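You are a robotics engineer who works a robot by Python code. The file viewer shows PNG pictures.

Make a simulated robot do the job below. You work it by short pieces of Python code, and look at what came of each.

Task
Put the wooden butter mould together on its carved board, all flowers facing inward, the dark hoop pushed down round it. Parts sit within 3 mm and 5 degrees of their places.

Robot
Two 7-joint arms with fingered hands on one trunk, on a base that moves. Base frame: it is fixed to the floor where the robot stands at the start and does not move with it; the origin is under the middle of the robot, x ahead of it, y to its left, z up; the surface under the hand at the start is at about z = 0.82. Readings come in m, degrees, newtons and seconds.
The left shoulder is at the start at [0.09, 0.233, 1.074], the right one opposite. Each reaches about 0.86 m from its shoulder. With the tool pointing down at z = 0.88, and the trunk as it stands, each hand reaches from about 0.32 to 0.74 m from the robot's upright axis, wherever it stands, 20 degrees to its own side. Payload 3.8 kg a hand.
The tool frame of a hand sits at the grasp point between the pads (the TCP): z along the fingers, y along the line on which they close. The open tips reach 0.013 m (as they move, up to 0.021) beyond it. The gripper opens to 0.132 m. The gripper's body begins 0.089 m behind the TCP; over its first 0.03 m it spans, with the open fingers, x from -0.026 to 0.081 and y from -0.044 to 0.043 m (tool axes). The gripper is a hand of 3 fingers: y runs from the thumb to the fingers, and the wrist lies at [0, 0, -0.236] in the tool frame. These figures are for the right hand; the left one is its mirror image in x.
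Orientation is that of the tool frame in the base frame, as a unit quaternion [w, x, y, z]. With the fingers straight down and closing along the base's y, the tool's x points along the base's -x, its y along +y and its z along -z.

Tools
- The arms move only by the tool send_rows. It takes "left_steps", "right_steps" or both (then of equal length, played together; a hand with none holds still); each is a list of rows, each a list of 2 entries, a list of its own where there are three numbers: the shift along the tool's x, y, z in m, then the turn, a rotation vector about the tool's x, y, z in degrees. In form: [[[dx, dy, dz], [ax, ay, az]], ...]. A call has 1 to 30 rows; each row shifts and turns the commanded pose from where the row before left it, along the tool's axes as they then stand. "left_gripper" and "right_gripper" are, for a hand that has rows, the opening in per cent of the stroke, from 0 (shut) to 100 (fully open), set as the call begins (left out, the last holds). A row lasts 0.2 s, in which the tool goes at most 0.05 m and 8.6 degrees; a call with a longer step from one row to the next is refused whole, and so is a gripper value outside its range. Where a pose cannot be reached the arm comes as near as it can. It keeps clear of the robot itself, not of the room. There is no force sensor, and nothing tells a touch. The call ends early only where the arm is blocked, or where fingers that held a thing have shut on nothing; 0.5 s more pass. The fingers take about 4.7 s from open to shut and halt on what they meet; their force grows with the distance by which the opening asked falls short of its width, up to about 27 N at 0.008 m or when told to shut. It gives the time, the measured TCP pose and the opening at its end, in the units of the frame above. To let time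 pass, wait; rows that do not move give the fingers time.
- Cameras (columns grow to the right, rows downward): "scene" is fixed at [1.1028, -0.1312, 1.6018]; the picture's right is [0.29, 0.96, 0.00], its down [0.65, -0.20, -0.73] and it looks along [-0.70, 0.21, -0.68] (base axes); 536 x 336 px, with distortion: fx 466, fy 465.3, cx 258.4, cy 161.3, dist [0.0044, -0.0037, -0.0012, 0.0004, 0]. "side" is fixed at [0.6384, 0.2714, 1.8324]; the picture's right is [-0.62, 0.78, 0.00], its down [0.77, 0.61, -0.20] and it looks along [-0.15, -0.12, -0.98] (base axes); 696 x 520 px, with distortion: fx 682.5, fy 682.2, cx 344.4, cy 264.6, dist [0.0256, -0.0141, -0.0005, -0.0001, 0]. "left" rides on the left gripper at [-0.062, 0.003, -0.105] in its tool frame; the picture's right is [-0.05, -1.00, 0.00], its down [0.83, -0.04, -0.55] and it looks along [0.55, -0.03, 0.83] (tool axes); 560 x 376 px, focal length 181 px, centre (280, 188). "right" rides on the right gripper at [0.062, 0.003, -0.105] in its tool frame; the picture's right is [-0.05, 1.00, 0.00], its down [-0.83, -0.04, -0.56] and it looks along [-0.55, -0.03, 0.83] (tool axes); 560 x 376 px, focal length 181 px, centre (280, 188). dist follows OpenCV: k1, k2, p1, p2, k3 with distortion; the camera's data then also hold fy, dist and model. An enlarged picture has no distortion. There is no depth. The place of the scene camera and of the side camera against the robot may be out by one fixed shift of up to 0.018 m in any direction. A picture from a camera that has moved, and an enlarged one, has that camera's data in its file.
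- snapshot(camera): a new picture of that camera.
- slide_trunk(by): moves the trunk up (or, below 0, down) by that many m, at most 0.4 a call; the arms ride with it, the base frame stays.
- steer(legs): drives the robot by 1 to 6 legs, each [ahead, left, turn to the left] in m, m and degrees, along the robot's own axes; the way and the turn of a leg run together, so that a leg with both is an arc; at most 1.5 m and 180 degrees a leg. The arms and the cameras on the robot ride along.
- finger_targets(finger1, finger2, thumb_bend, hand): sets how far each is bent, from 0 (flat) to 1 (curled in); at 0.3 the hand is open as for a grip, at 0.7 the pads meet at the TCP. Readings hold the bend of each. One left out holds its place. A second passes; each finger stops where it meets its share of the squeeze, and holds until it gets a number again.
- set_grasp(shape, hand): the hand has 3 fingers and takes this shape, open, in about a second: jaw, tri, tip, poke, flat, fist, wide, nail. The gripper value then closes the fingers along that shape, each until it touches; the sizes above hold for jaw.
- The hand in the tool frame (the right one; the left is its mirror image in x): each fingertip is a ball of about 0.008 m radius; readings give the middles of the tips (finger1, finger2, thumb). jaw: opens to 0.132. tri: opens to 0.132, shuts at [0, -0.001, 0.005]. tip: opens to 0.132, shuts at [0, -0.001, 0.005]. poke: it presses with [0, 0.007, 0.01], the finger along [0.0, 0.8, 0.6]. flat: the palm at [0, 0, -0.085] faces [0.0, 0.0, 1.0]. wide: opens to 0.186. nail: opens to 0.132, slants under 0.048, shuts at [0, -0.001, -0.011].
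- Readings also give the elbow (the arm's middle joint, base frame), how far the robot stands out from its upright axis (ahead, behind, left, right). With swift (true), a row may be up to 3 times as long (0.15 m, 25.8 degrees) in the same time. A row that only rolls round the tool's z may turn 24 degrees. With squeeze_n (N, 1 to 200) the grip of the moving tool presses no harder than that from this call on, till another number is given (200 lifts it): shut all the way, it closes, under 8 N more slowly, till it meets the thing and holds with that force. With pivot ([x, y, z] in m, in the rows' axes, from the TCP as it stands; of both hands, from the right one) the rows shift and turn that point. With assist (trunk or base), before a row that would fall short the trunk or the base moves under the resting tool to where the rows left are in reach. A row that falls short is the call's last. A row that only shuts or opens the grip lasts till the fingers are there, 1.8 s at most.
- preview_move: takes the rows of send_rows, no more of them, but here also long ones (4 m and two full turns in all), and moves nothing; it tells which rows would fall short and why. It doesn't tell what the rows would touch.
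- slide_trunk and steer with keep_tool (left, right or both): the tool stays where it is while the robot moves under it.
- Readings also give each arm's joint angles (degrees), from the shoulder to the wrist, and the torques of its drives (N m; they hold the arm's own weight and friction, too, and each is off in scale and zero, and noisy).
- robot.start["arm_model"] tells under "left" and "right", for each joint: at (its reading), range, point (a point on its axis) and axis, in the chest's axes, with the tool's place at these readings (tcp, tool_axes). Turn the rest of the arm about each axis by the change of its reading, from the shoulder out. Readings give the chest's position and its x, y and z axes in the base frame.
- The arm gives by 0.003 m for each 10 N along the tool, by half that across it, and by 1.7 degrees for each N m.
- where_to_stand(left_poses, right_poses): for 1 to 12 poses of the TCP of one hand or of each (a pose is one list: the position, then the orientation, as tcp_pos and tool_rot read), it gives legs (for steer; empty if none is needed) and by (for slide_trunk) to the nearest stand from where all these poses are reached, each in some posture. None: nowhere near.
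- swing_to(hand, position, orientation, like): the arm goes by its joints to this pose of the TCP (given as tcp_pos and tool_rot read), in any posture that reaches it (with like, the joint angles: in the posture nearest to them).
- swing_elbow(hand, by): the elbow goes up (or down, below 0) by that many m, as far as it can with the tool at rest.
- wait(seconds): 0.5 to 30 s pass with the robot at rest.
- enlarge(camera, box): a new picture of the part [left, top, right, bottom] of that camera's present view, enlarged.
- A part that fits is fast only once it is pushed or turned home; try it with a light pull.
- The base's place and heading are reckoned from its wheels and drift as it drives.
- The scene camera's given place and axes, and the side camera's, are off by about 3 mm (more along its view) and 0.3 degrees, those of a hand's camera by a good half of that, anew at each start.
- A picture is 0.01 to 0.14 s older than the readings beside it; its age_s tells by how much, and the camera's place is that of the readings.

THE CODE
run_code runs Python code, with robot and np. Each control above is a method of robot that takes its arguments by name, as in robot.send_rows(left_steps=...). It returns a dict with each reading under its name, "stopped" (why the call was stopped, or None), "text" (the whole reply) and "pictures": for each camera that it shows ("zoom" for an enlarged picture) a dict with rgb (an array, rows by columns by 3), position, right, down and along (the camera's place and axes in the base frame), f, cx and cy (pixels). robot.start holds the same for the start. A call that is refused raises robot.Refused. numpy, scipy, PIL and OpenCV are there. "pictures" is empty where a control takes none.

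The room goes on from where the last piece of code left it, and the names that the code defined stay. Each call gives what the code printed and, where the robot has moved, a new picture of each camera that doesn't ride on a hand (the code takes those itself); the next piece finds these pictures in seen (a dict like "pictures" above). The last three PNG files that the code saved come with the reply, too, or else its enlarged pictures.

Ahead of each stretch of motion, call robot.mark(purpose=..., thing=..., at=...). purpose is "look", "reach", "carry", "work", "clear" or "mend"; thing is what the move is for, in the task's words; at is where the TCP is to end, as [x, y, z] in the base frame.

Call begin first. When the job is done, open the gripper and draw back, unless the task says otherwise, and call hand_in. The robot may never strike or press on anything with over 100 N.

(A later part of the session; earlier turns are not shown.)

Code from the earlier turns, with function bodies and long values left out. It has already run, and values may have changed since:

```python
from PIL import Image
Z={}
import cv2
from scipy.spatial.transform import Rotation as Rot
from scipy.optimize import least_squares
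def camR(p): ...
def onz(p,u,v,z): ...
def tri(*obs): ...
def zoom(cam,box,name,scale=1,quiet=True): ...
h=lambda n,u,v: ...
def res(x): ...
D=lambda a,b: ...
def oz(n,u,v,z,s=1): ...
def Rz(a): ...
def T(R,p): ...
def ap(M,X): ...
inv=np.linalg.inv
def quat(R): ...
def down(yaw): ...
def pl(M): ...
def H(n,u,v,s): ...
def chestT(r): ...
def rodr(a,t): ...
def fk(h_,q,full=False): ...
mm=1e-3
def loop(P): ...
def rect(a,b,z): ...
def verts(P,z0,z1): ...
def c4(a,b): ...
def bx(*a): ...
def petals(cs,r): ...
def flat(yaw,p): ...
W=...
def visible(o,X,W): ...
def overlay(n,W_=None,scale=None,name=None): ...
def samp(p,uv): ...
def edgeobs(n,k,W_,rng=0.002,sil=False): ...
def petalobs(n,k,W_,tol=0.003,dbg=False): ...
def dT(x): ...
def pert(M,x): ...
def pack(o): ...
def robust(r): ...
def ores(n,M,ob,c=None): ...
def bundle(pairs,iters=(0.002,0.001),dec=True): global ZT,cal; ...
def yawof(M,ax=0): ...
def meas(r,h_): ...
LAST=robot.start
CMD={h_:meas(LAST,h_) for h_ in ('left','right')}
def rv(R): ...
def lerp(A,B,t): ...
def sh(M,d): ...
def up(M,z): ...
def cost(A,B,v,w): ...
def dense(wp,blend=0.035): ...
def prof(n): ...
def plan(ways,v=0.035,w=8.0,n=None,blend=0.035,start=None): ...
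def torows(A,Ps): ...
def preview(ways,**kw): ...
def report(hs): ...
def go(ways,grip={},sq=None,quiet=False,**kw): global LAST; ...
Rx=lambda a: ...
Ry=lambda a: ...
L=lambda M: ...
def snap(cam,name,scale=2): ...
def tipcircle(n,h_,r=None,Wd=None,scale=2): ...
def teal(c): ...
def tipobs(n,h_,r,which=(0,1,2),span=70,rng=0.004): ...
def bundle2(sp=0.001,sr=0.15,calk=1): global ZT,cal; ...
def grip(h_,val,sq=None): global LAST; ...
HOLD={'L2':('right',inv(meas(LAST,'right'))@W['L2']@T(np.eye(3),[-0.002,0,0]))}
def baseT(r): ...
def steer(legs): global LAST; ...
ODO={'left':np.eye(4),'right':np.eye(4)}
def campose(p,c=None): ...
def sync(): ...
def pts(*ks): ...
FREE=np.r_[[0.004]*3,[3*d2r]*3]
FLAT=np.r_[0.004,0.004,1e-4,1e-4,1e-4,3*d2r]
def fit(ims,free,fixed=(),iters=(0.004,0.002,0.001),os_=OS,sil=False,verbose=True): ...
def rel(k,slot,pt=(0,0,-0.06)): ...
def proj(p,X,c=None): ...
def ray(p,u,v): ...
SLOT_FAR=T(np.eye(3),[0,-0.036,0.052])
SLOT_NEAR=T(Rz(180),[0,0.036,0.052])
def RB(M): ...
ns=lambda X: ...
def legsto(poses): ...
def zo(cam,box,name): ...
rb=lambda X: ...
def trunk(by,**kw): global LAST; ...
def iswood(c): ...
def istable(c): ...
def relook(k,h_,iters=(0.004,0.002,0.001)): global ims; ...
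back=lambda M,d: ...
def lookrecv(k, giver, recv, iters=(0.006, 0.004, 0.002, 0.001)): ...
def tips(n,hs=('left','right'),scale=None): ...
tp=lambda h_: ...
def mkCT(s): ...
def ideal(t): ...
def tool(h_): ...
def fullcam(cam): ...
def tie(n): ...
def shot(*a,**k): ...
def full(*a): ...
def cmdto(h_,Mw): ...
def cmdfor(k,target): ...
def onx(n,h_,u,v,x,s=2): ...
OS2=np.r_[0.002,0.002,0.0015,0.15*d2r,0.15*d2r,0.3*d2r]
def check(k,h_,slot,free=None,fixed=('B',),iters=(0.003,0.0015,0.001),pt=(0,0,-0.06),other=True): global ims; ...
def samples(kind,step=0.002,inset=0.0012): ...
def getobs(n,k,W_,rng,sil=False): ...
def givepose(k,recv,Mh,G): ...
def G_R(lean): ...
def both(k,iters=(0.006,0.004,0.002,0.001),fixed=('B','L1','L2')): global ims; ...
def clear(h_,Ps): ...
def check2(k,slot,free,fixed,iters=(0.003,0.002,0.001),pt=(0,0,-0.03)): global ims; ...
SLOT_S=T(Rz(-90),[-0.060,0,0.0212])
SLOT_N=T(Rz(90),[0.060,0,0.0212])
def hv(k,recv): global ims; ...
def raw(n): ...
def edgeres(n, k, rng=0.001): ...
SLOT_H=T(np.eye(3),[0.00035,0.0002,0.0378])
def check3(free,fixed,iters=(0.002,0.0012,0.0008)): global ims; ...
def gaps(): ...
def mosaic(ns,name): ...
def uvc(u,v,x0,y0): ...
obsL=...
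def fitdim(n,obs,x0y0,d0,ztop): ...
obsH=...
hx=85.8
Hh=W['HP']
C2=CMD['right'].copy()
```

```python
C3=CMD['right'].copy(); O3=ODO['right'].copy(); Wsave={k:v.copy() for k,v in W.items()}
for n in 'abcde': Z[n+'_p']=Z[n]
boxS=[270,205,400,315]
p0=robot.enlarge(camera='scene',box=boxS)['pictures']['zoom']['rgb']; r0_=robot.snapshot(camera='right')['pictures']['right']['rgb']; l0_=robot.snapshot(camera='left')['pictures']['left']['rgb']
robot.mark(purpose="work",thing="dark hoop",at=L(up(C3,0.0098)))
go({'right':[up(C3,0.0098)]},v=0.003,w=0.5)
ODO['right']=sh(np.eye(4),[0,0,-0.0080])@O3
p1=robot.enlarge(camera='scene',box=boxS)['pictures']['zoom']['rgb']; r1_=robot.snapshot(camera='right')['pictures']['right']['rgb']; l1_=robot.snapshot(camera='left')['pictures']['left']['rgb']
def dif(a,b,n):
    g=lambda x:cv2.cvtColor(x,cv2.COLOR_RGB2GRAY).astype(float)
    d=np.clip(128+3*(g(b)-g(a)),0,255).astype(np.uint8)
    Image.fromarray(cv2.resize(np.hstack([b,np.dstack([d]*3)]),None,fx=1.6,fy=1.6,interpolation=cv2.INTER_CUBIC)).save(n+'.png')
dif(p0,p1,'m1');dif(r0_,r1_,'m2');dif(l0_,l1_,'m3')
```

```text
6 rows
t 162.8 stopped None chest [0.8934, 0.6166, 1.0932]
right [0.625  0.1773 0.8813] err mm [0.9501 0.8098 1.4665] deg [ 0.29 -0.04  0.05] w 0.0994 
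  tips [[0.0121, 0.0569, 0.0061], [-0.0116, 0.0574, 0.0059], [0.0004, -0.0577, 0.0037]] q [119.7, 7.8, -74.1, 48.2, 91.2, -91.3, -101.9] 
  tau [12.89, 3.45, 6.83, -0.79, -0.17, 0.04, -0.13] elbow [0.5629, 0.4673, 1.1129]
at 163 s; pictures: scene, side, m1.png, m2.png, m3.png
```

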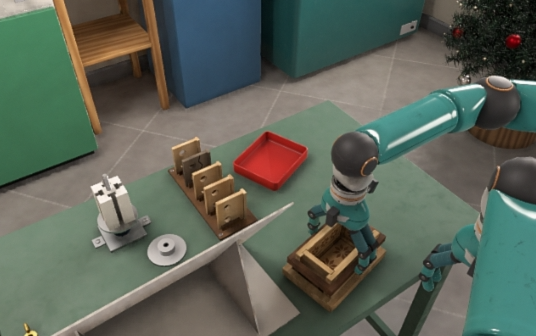

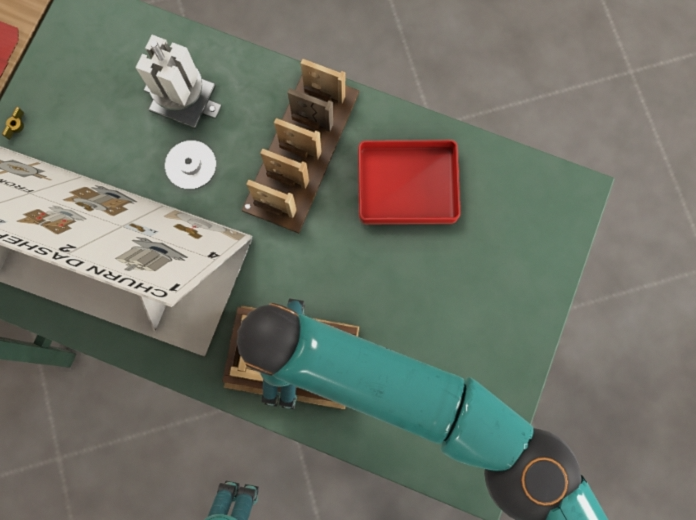

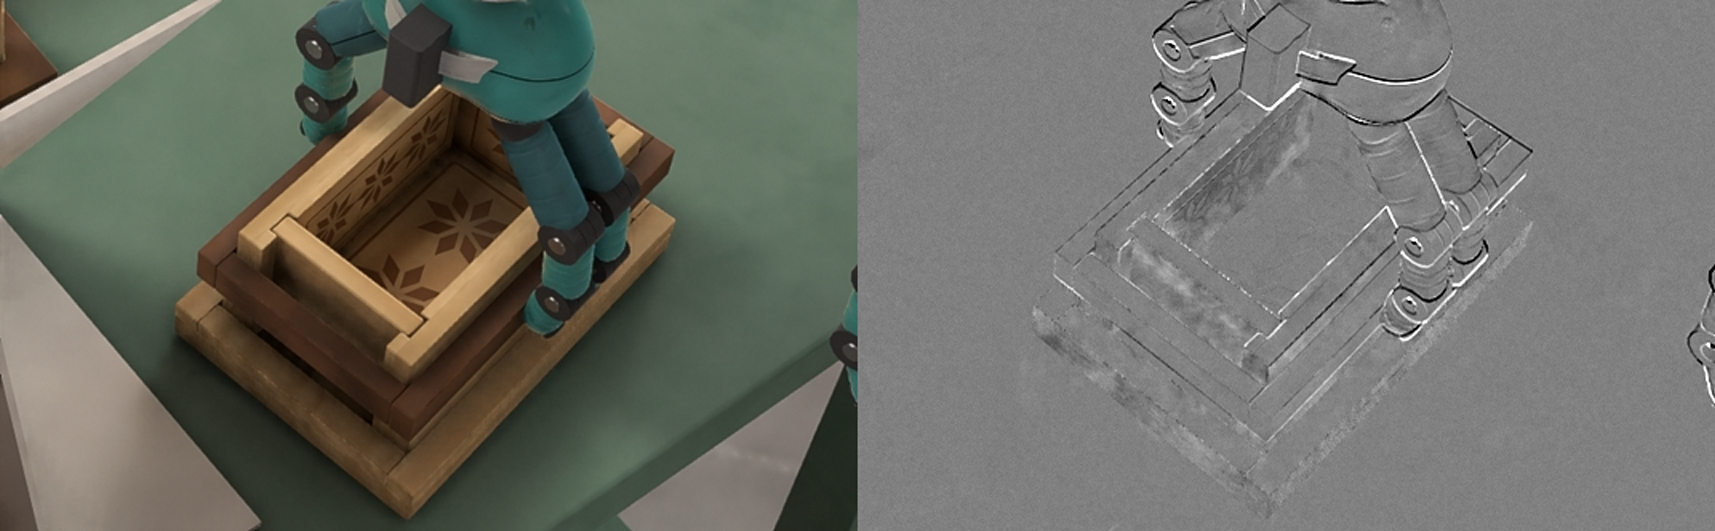

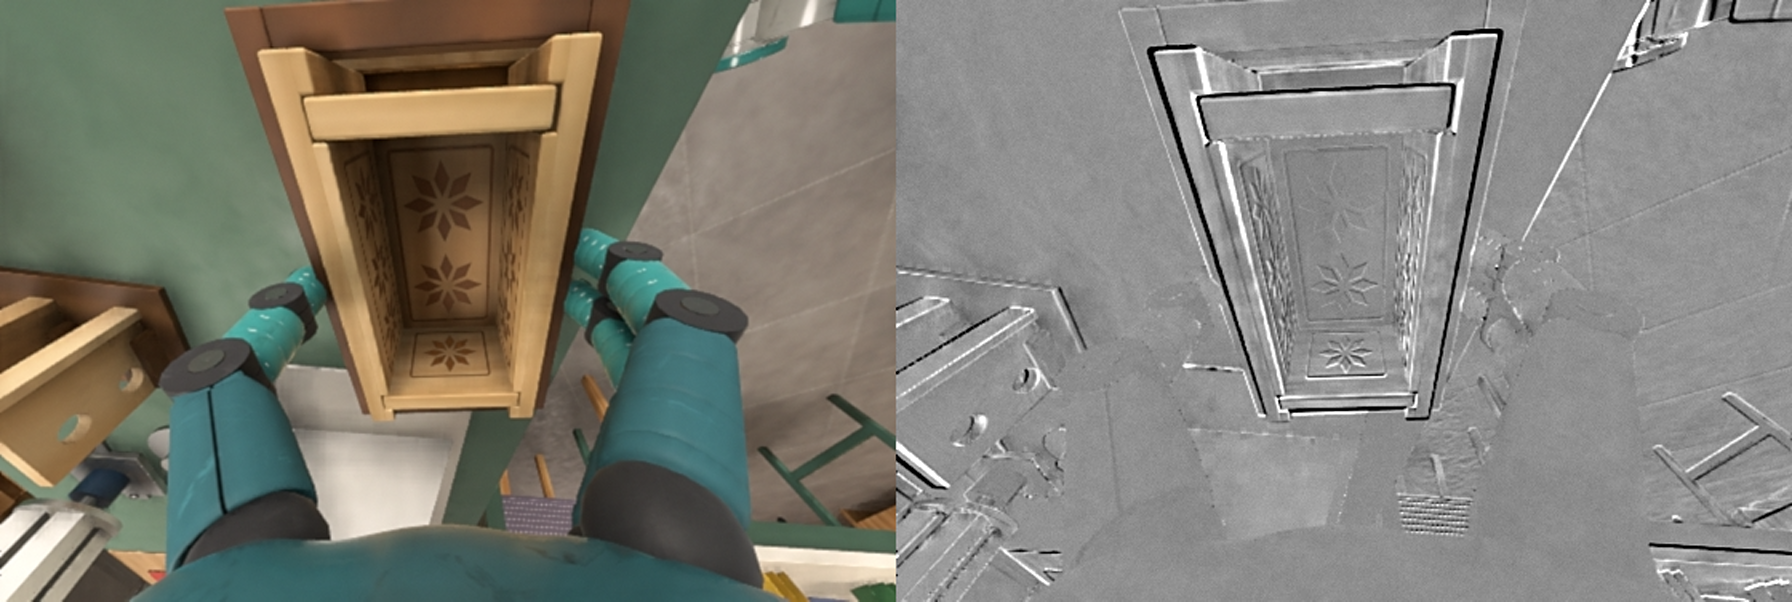

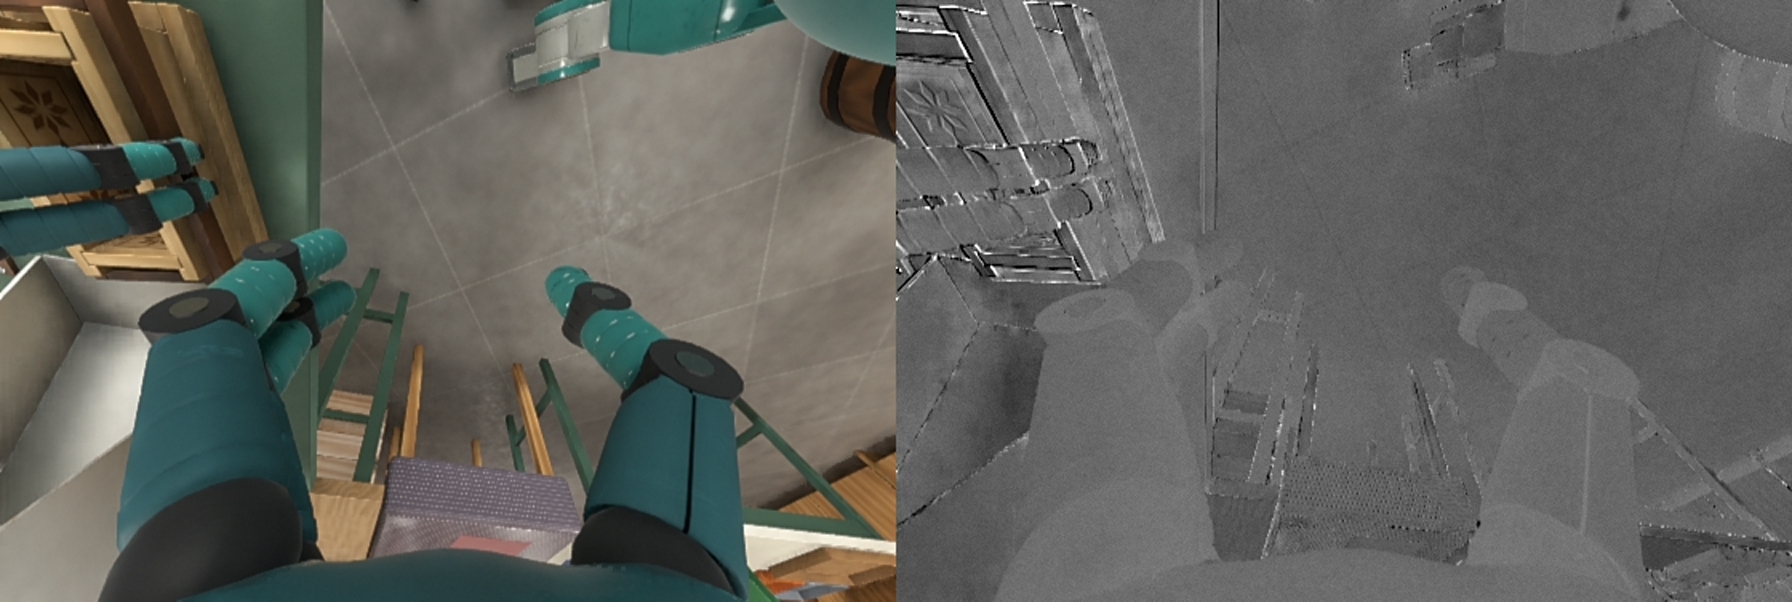

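```python
W['HP']=up(Wsave['HP'],0.001)
check3({'HP':FREE},['B','L1','L2','EB'],iters=(0.002,0.0012,0.0008)); gaps()
overlay('d');overlay('c');overlay('a')
```

```text
a HP 121 2.6; a B 166 5.4; a L1 136 1.6; a L2 128 4.4; b HP 106 1.1; b B 101 5.8; b L1 82 0.4; b L2 22 1.5; c HP 41 1.9; c B 63 2.2; c L1 166 1.5; c L2 57 2.4; c EB 34 1.0; d HP 55 1.2; d B 39 6.7; d L1 104 1.8; d L2 102 1.8; d EB 70 1.4; e HP 18 0.4; e B 27 3.2; e L1 100 1.9; e L2 60 1.7
HP d [-0.28  0.18  0.06 -0.    0.02  0.02] sd [0.17 0.16 0.27 0.27 0.35 0.11]
left d [-0.75 -0.63  0.13  0.02 -0.1   0.03] sd [0.85 1.06 0.99 0.19 0.24 0.22]
right d [-0.15  0.2  -0.03  0.21  0.21  0.04] sd [0.1  0.1  0.2  0.15 0.15 0.08]
HP vs place (board axes): origin [0.23 0.25 2.06] foot [0.23 0.16 2.06] rot [-0.37 -0.01  0.16]
L1 vs place (board axes): origin [-0.01 -0.15  0.08] foot [-0.19 -0.08  0.08] rot [ 0.07  0.17 -0.09]
L2 vs place (board axes): origin [ 0.69  0.38 -0.43] foot [ 0.29  0.55 -0.43] rot [0.16 0.38 0.21]
L1 [[74.28, -43.0, 11.5], [-75.72, -42.34, 11.96]]
L2 [[-74.79, 41.79, 12.31], [75.21, 41.92, 11.29]]
at 163 s; pictures: o_d.png, o_c.png, o_a.png
```

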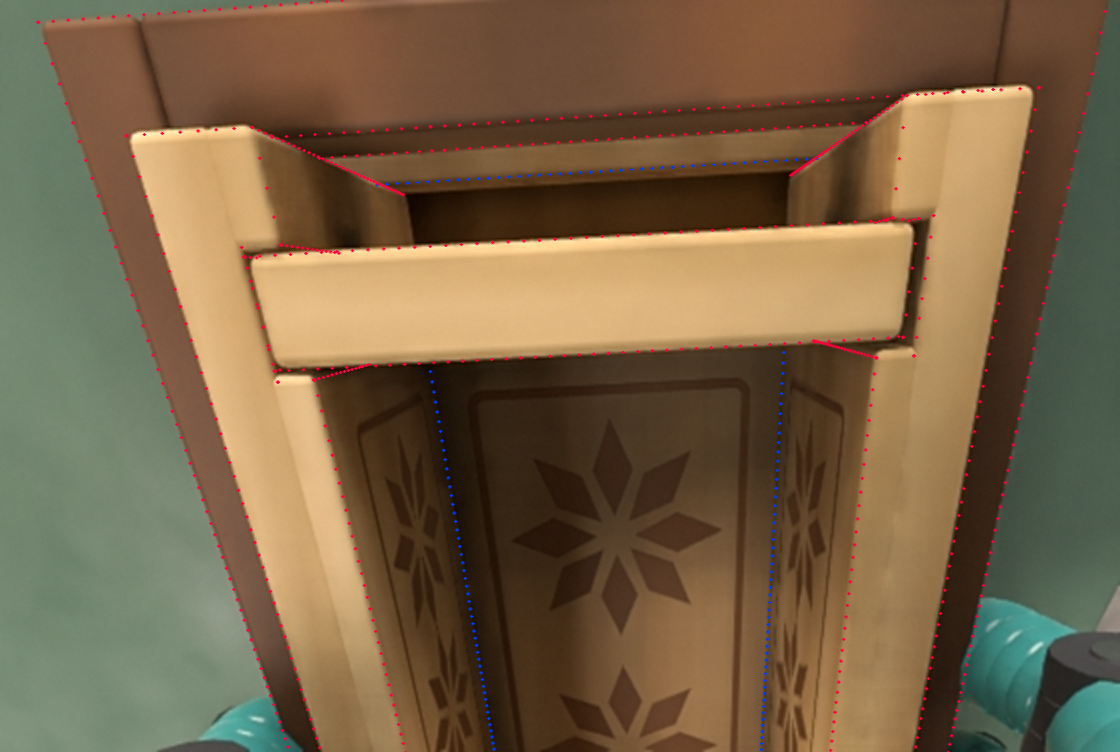

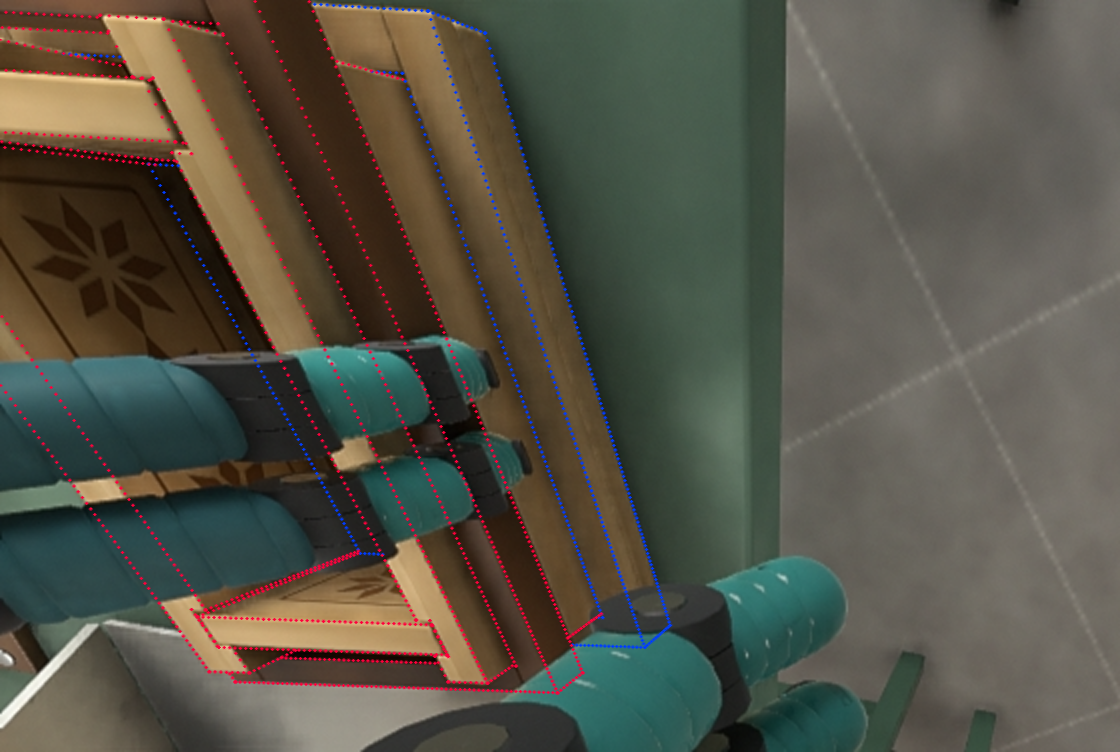

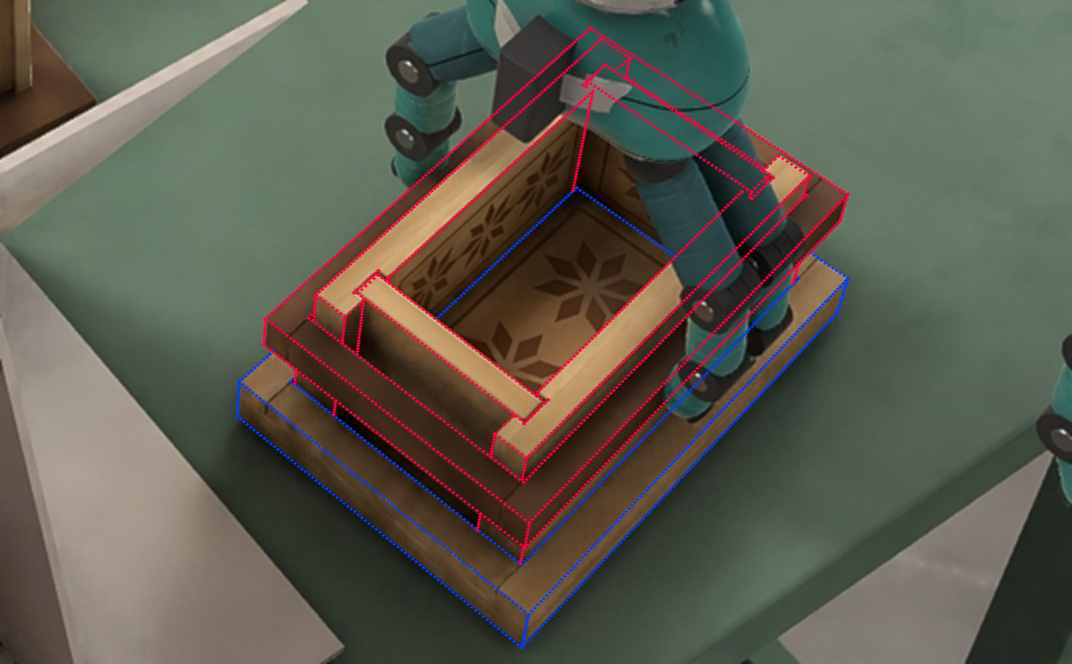

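```python
SEAT=up(W['B']@SLOT_H,0.0011)
robot.mark(purpose="work",thing="dark hoop",at=L(up(CMD['right'],0.022)))
C4=CMD['right'].copy()
dxy=inv(ODO['right'])[:3,:3]@W['B'][:3,:3]@np.array([-0.0002,-0.00025,0])
go({'right':[sh(up(C4,0.022),dxy)]},v=0.005,w=0.5,sq=26)
sync()
check3({'HP':FREE,'L1':FREE,'L2':FREE},['B','EB'],iters=(0.002,0.0012,0.0008)); gaps()
overlay('d');overlay('c');overlay('a')
```

```text
7 rows
t 164.5 stopped None chest [0.8934, 0.6166, 1.0933]
right [0.6245 0.1757 0.9013] err mm [ 0.1343 -0.7373 -0.5337] deg [ 0.29 -0.04 -0.1 ] w 0.0983 
  tips [[0.0121, 0.0569, 0.0061], [-0.0116, 0.0574, 0.0059], [0.0004, -0.0577, 0.0037]] q [121.6, 8.0, -72.7, 47.5, 91.8, -93.3, -102.2] 
  tau [12.96, 3.55, 6.09, -0.61, -0.04, 0.06, -0.11] elbow [0.5638, 0.4667, 1.1243]
a HP 179 1.8; a L1 84 4.1; a L2 143 4.4; a B 164 5.4; a EB 10 2.5; b HP 127 1.7; b L1 88 2.3; b B 94 7.0; c HP 60 2.2; c L1 123 3.0; c L2 51 1.3; c B 72 3.0; c EB 32 0.7; d HP 82 1.2; d L1 100 0.8; d L2 102 1.8; d B 40 3.9; d EB 66 1.4; e HP 67 1.6; e L1 94 0.9; e L2 78 1.5; e B 23 2.9
HP d [-0.11 -0.16 -0.03 -0.    0.17 -0.08] sd [0.19 0.18 0.34 0.29 0.38 0.12]
L1 d [-0.45  0.46 -0.32 -0.12 -0.33 -0.02] sd [0.22 0.24 0.45 0.52 0.67 0.19]
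L2 d [ 0.13 -0.1  -0.05  0.08 -0.15 -0.06] sd [0.29 0.22 0.33 0.39 0.5  0.22]
left d [-0.23  0.78 -0.53 -0.19 -0.06  0.03] sd [0.85 1.13 0.97 0.21 0.24 0.24]
right d [-0.24 -0.31 -0.05  0.06 -0.03 -0.04] sd [0.19 0.17 0.29 0.17 0.18 0.1 ]
HP vs place (board axes): origin [-0.11  0.19 24.03] foot [-0.09  0.14 24.03] rot [-0.22 -0.08  0.08]
L1 vs place (board axes): origin [ 0.61  0.02 -0.24] foot [ 0.16 -0.15 -0.24] rot [-0.16  0.43 -0.11]
L2 vs place (board axes): origin [ 0.54  0.31 -0.48] foot [ 0.14  0.31 -0.48] rot [-0.    0.39  0.15]
L1 [[75.28, -42.58, -11.1], [-74.71, -42.08, -9.75]]
L2 [[-74.67, 41.87, -9.74], [75.33, 42.05, -10.97]]
at 165 s; pictures: scene, side, o_d.png, o_c.png, o_a.png
```

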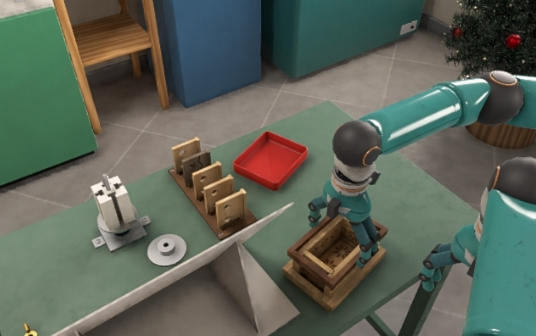

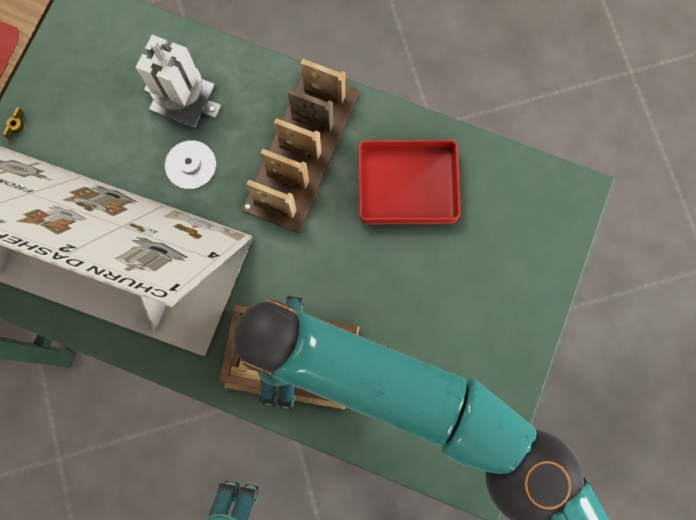

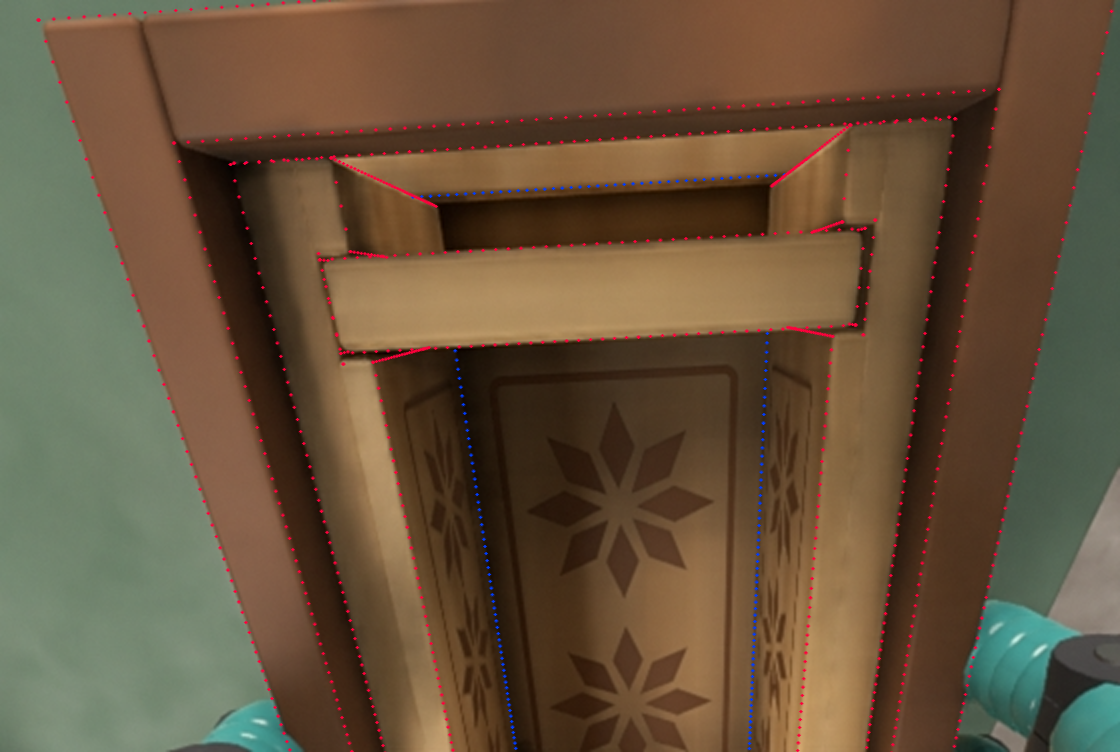

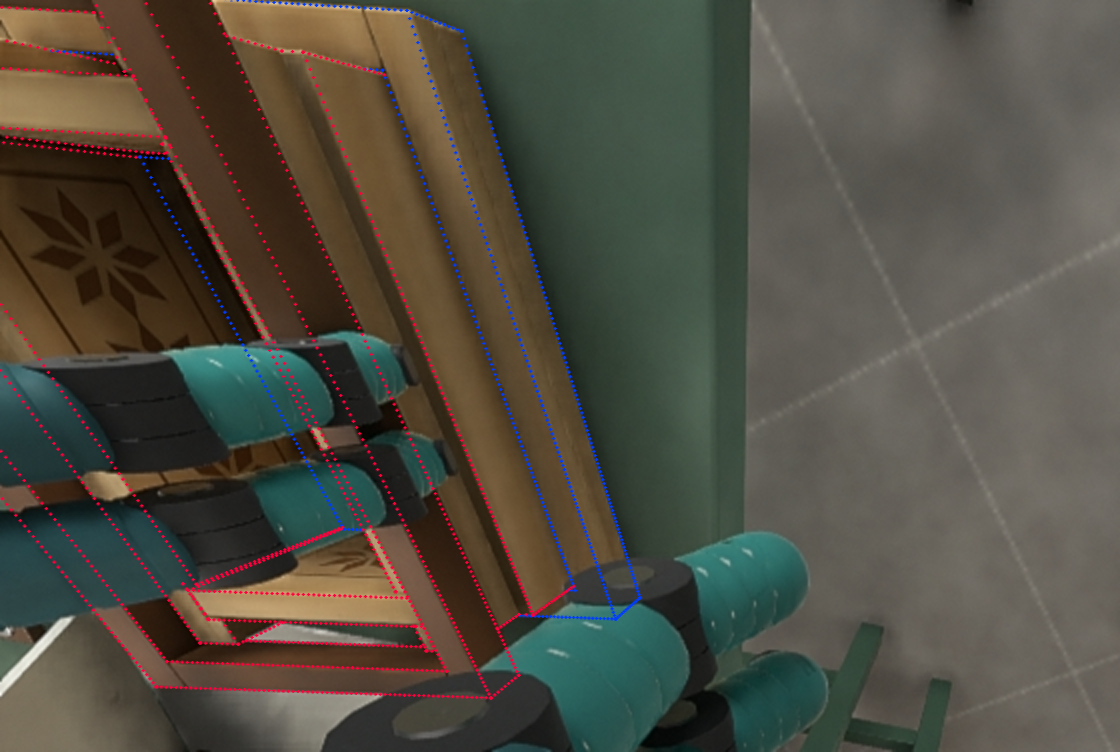

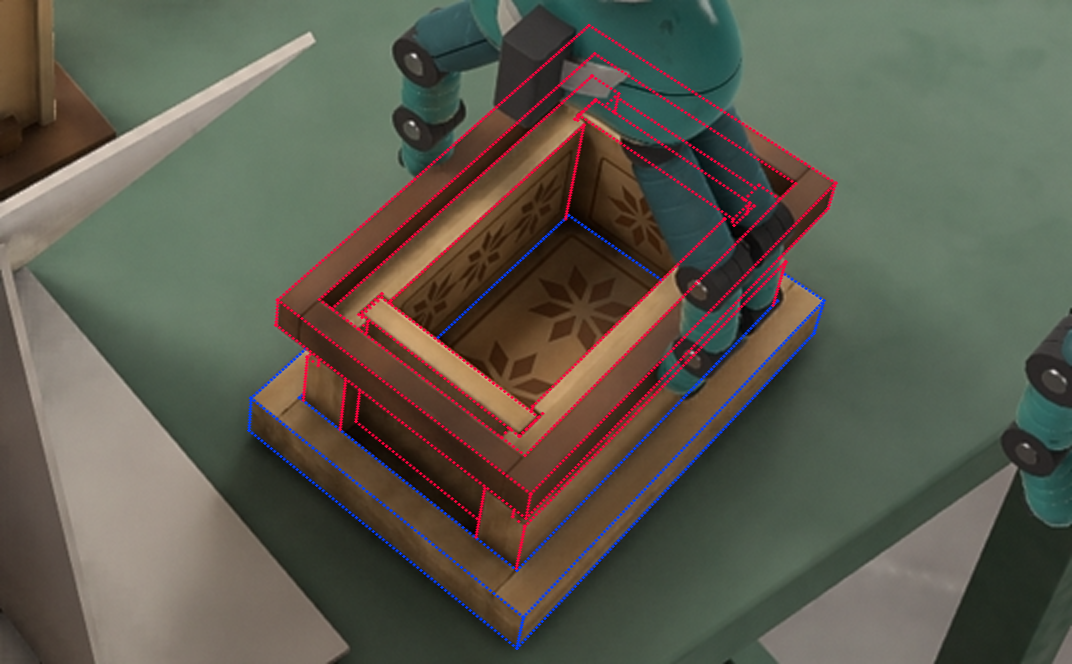

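```python
C5=CMD['right'].copy(); O5=ODO['right'].copy()
robot.mark(purpose="work",thing="dark hoop",at=L(up(C5,-0.0235)))
go({'right':[up(C5,-0.0345)]},v=0.0035,w=0.5)
ODO['right']=sh(np.eye(4),[0,0,0.0108])@O5
W['HP']=Wsave['HP'].copy()
check3({'HP':FREE},['B','L1','L2','EB'],iters=(0.003,0.002,0.0012,0.0008)); gaps()
overlay('d');overlay('c');overlay('a')
```

```text
12 rows
t 167.2 stopped None chest [0.8929, 0.617, 1.0927]
right [0.6259 0.1779 0.8767] err mm [1.5343 1.4627 9.3663] deg [-0.08 -0.22 -0.1 ] w 0.0966 
  tips [[0.0118, 0.0567, 0.0049], [-0.0126, 0.0579, 0.0049], [0.0004, -0.0577, 0.0037]] q [120.3, 8.0, -75.6, 48.5, 92.6, -90.1, -101.7] 
  tau [4.87, 1.01, 0.73, 0.16, -0.06, 0.28, -0.01] elbow [0.5643, 0.4669, 1.111]
a HP 114 2.7; a B 152 5.9; a L1 146 3.2; a L2 123 2.6; b HP 106 1.5; b B 103 4.9; b L1 63 1.7; b L2 35 1.4; c HP 42 1.6; c B 76 2.9; c L1 167 1.6; c L2 59 2.1; c EB 35 1.5; d HP 48 1.3; d B 49 5.1; d L1 104 1.5; d L2 121 8.3; d EB 68 1.1; e HP 17 0.3; e B 27 3.4; e L1 92 2.0; e L2 86 7.5
HP d [ 0.62  0.22  0.46 -0.39 -0.03  0.04] sd [0.17 0.16 0.23 0.28 0.34 0.11]
left d [ 0.16  0.67  0.74  0.07 -0.07 -0.01] sd [0.85 1.05 1.01 0.19 0.24 0.22]
right d [ 1.11  0.42 -0.59 -0.32 -0.03  0.06] sd [0.05 0.08 0.13 0.12 0.1  0.06]
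HP vs place (board axes): origin [-0.17 -0.57  1.46] foot [-0.26 -0.62  1.46] rot [-0.23  0.36  0.18]
L1 vs place (board axes): origin [ 0.61  0.02 -0.24] foot [ 0.16 -0.15 -0.24] rot [-0.16  0.43 -0.11]
L2 vs place (board axes): origin [ 0.54  0.31 -0.48] foot [ 0.14  0.31 -0.48] rot [-0.    0.39  0.15]
L1 [[75.21, -42.04, 12.06], [-74.79, -41.28, 12.25]]
L2 [[-74.6, 42.67, 12.27], [75.4, 42.59, 12.19]]
at 167 s; pictures: scene, side, o_d.png, o_c.png, o_a.png
```

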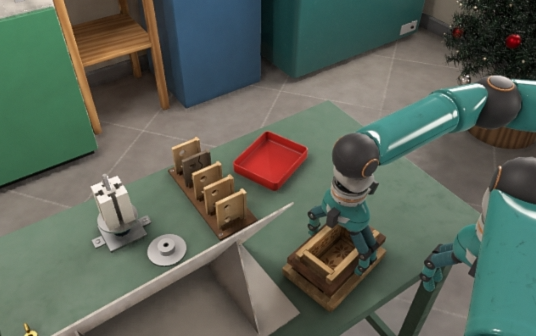

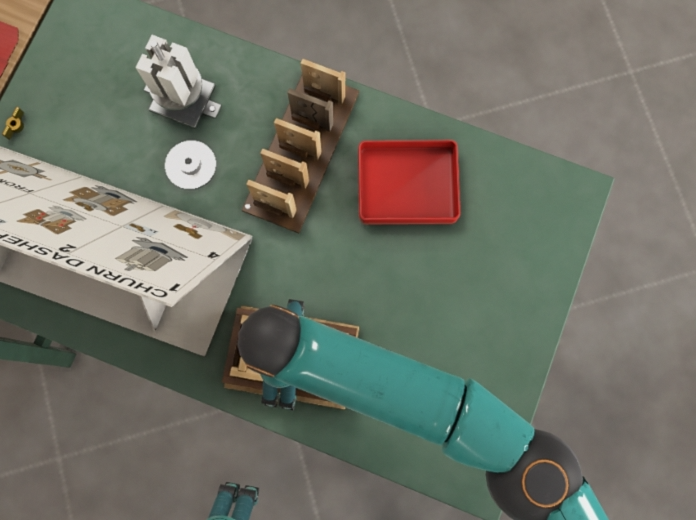

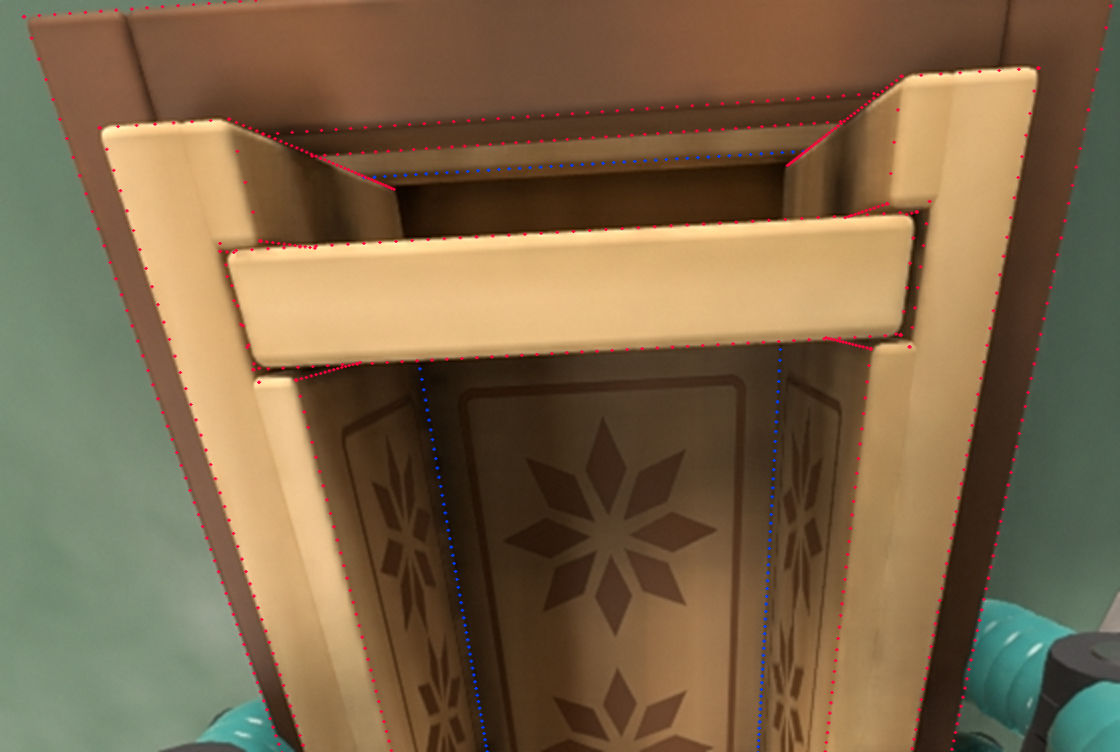

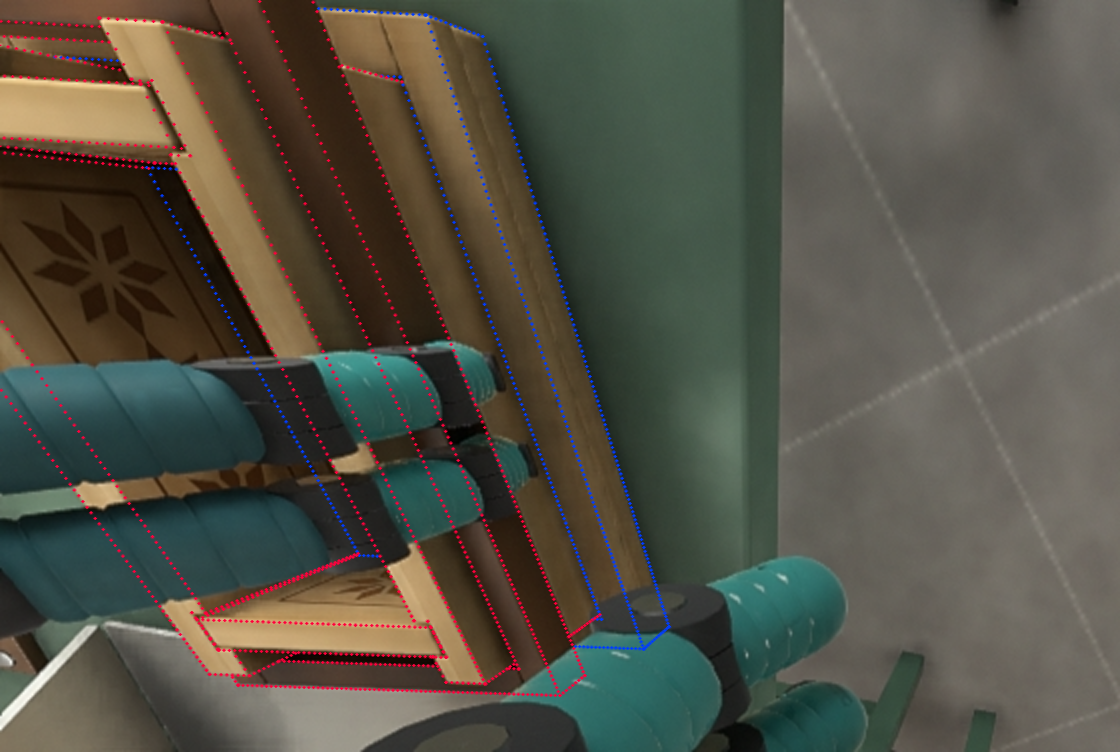

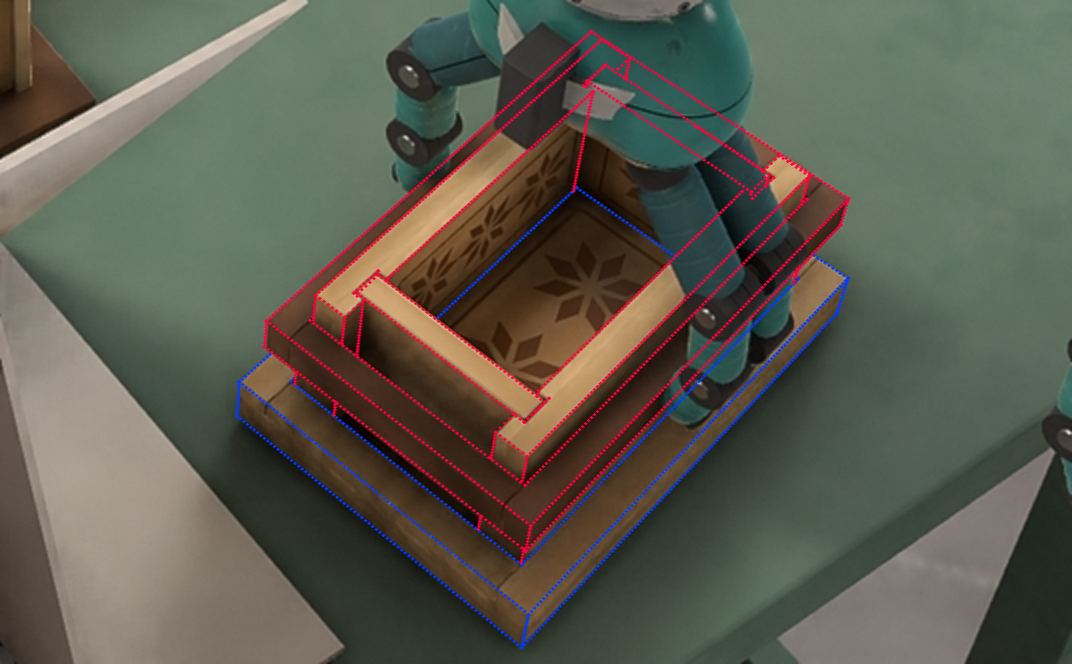

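```python
C6=CMD['right'].copy()
N_=up(C6,0.0083)
bx_=inv(ODO['right'])[:3,:3]@W['B'][:3,0]
A_=up(N_,0.085);B_=sh(up(N_,0.125),bx_*0.09)
preview({'right':[N_,A_,B_]})
robot.mark(purpose="clear",thing="dark hoop",at=L(B_))
go({'right':[N_]},v=0.004,w=0.5)
ODO['right']=O5.copy()
grip('right',94)
print(LAST['right_width'])
```

```text
6 rows: every row is in reach
right fingertips at the last pose, as now bent (base frame): [[0.624, 0.294, 0.997], [0.636, 0.273, 0.997], [0.529, 0.226, 0.997]]
4 rows
t 168.3 stopped None chest [0.8921, 0.6143, 1.0914]
right [0.6241 0.1776 0.8789] err mm [-0.2657  1.1627  3.2663] deg [ 0.03 -0.02  0.05] w 0.0962 
  tips [[0.0118, 0.0567, 0.0049], [-0.0126, 0.0579, 0.0049], [0.0004, -0.0577, 0.0037]] q [120.5, 8.1, -75.5, 48.6, 92.6, -90.5, -101.6] 
  tau [10.47, 2.91, 4.92, 0.34, -0.15, 0.25, -0.1] elbow [0.5602, 0.4657, 1.1136]
t 169.7 stopped None chest [0.892, 0.614, 1.0915]
right [0.6244 0.1771 0.8749] err mm [ 0.0343  0.6627 -0.7337] deg [ 0.29 -0.04  0.05] w 0.1228 
  tips [[0.0122, 0.0699, 0.0055], [-0.0122, 0.0696, 0.0051], [-0.0001, -0.0703, 0.0038]] q [120.2, 7.9, -75.6, 48.5, 92.5, -90.3, -101.6] 
  tau [12.4, 3.52, 6.36, -0.61, -0.09, 0.08, -0.11] elbow [0.5652, 0.4661, 1.1105]
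0.1228
at 170 s; pictures: scene, side
```

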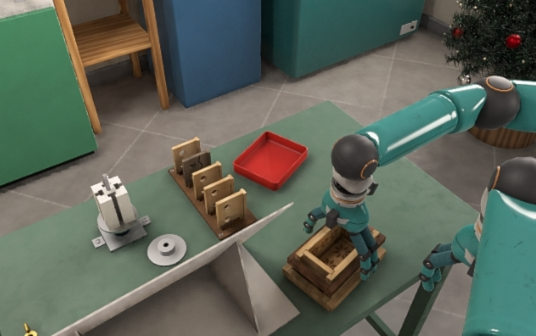

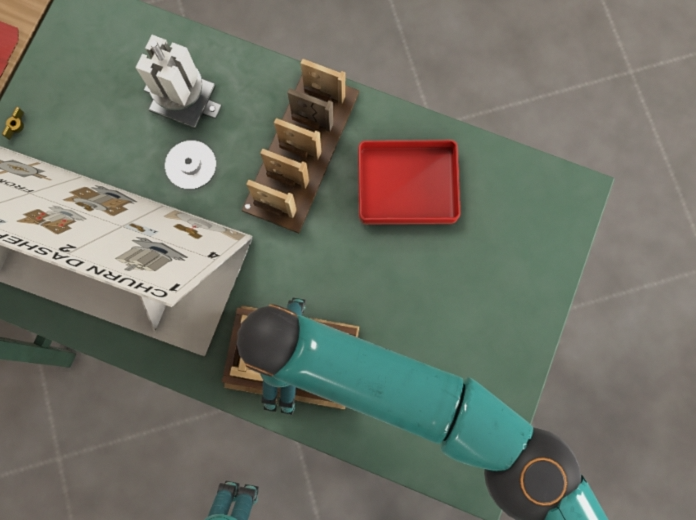

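```python
del HOLD['HP']
go({'right':[A_,B_]},v=0.03,w=2,blend=0.03)
X=pts('B','HP','L1','L2')
ims=[shot('scene',X,'a',4),shot('side',X,'b',4),shot('left',X,'c'),shot('right',X,'d')]
fit(ims,{'B':FLAT},['L1','L2','HP'],iters=(0.003,0.002),os_=OS2*2)
fit(ims,{k:FREE for k in ('HP','L1','L2','EA','EB')},['B'],iters=(0.0015,0.001,0.0008),os_=OS2*2)
rel('HP',up(SLOT_H,0.0011),(0,0,-.014));rel('L1',SLOT_FAR);rel('L2',SLOT_NEAR);rel('EA',SLOT_S,(0,0,-0.03));rel('EB',SLOT_N,(0,0,-0.03))
raw('a');raw('b');raw('d')
```

```text
8 rows
t 171.8 stopped None chest [0.8936, 0.6154, 1.0936]
right [0.5811 0.2571 1.0027] err mm [0.5646 2.0569 1.8878] deg [ 0.29 -0.04  0.05] w 0.1229 
  tips [[0.0122, 0.0699, 0.0055], [-0.0122, 0.0696, 0.0051], [-0.0001, -0.0703, 0.0038]] q [125.3, 28.1, -68.5, 72.2, 99.5, -101.3, -94.4] 
  tau [12.26, 3.52, 7.54, -0.97, -0.01, 0.03, -0.13] elbow [0.4865, 0.5345, 1.177]
a B 171 5.4; a L1 192 2.3; a L2 205 5.6; a HP 173 2.1; b B 121 9.4; b L1 131 6.0; b L2 118 4.5; b HP 94 1.2; c B 78 3.5; c L1 167 2.5; c L2 124 8.9; c HP 53 3.1; d B 153 8.2; d L1 195 3.4; d L2 165 3.3; d HP 139 8.1
B d [ 0.   -0.02  0.02 -0.   -0.    0.03] sd [0.05 0.05 0.08 0.01 0.01 0.08]
left d [ 0.51 -0.39 -0.74 -0.12  0.23 -0.02] sd [0.74 1.08 0.9  0.2  0.18 0.2 ]
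right d [-0.33  1.95  1.02  0.06  0.04  0.19] sd [0.59 0.56 0.61 0.2  0.21 0.15]
a HP 173 1.9; a L1 192 1.1; a L2 203 4.1; a EA 75 2.8; a EB 85 5.0; a B 171 5.4; b HP 95 0.6; b L1 120 1.2; b L2 116 1.0; b EA 90 3.5; b EB 70 4.2; b B 116 5.1; c HP 51 1.9; c L1 176 1.6; c L2 116 7.4; c EA 73 2.7; c EB 26 0.4; c B 82 3.2; d HP 143 3.2; d L1 210 1.3; d L2 166 2.0; d EA 80 6.2; d EB 72 3.2; d B 152 6.8
HP d [ 0.13 -0.13  0.32  0.32  0.02 -0.06] sd [0.19 0.2  0.47 0.45 0.53 0.14]
L1 d [ 0.21 -0.13  0.63  0.43 -0.07  0.09] sd [0.24 0.28 0.44 0.53 0.8  0.21]
L2 d [ 0.18 -0.31  0.26  0.35 -0.02 -0.15] sd [0.21 0.17 0.25 0.32 0.39 0.19]
EA d [-0.39 -0.29  0.15 -0.91  0.1   0.32] sd [0.21 0.27 0.28 0.61 0.58 0.64]
EB d [ 0.69 -0.02  0.44 -0.72 -0.46 -0.75] sd [0.2  0.19 0.33 0.44 0.51 0.44]
left d [ 0.09 -0.19  0.03  0.1   0.07  0.06] sd [0.74 1.01 0.99 0.21 0.21 0.2 ]
right d [ 0.32  0.17  0.39  0.    0.1  -0.04] sd [0.62 0.55 0.6  0.19 0.2  0.14]
HP vs place (board axes): origin [-0.33 -0.63  0.65] foot [-0.35 -0.71  0.65] rot [-0.36  0.07  0.09]
L1 vs place (board axes): origin [ 0.4  -0.11  0.36] foot [ 0.31 -0.56  0.36] rot [-0.43  0.09 -0.05]
L2 vs place (board axes): origin [ 0.22  0.29 -0.25] foot [ 0.13  0.1  -0.25] rot [-0.19  0.08 -0.03]
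EA vs place (board axes): origin [-0.54  0.31  0.64] foot [-1.09  0.9   0.65] rot [1.12 1.06 0.06]
EB vs place (board axes): origin [0.46 0.17 1.04] foot [-0.03  0.29  1.05] rot [ 0.24  0.93 -0.81]
at 172 s; pictures: scene, side, o_a.png, o_b.png, o_d.png
```

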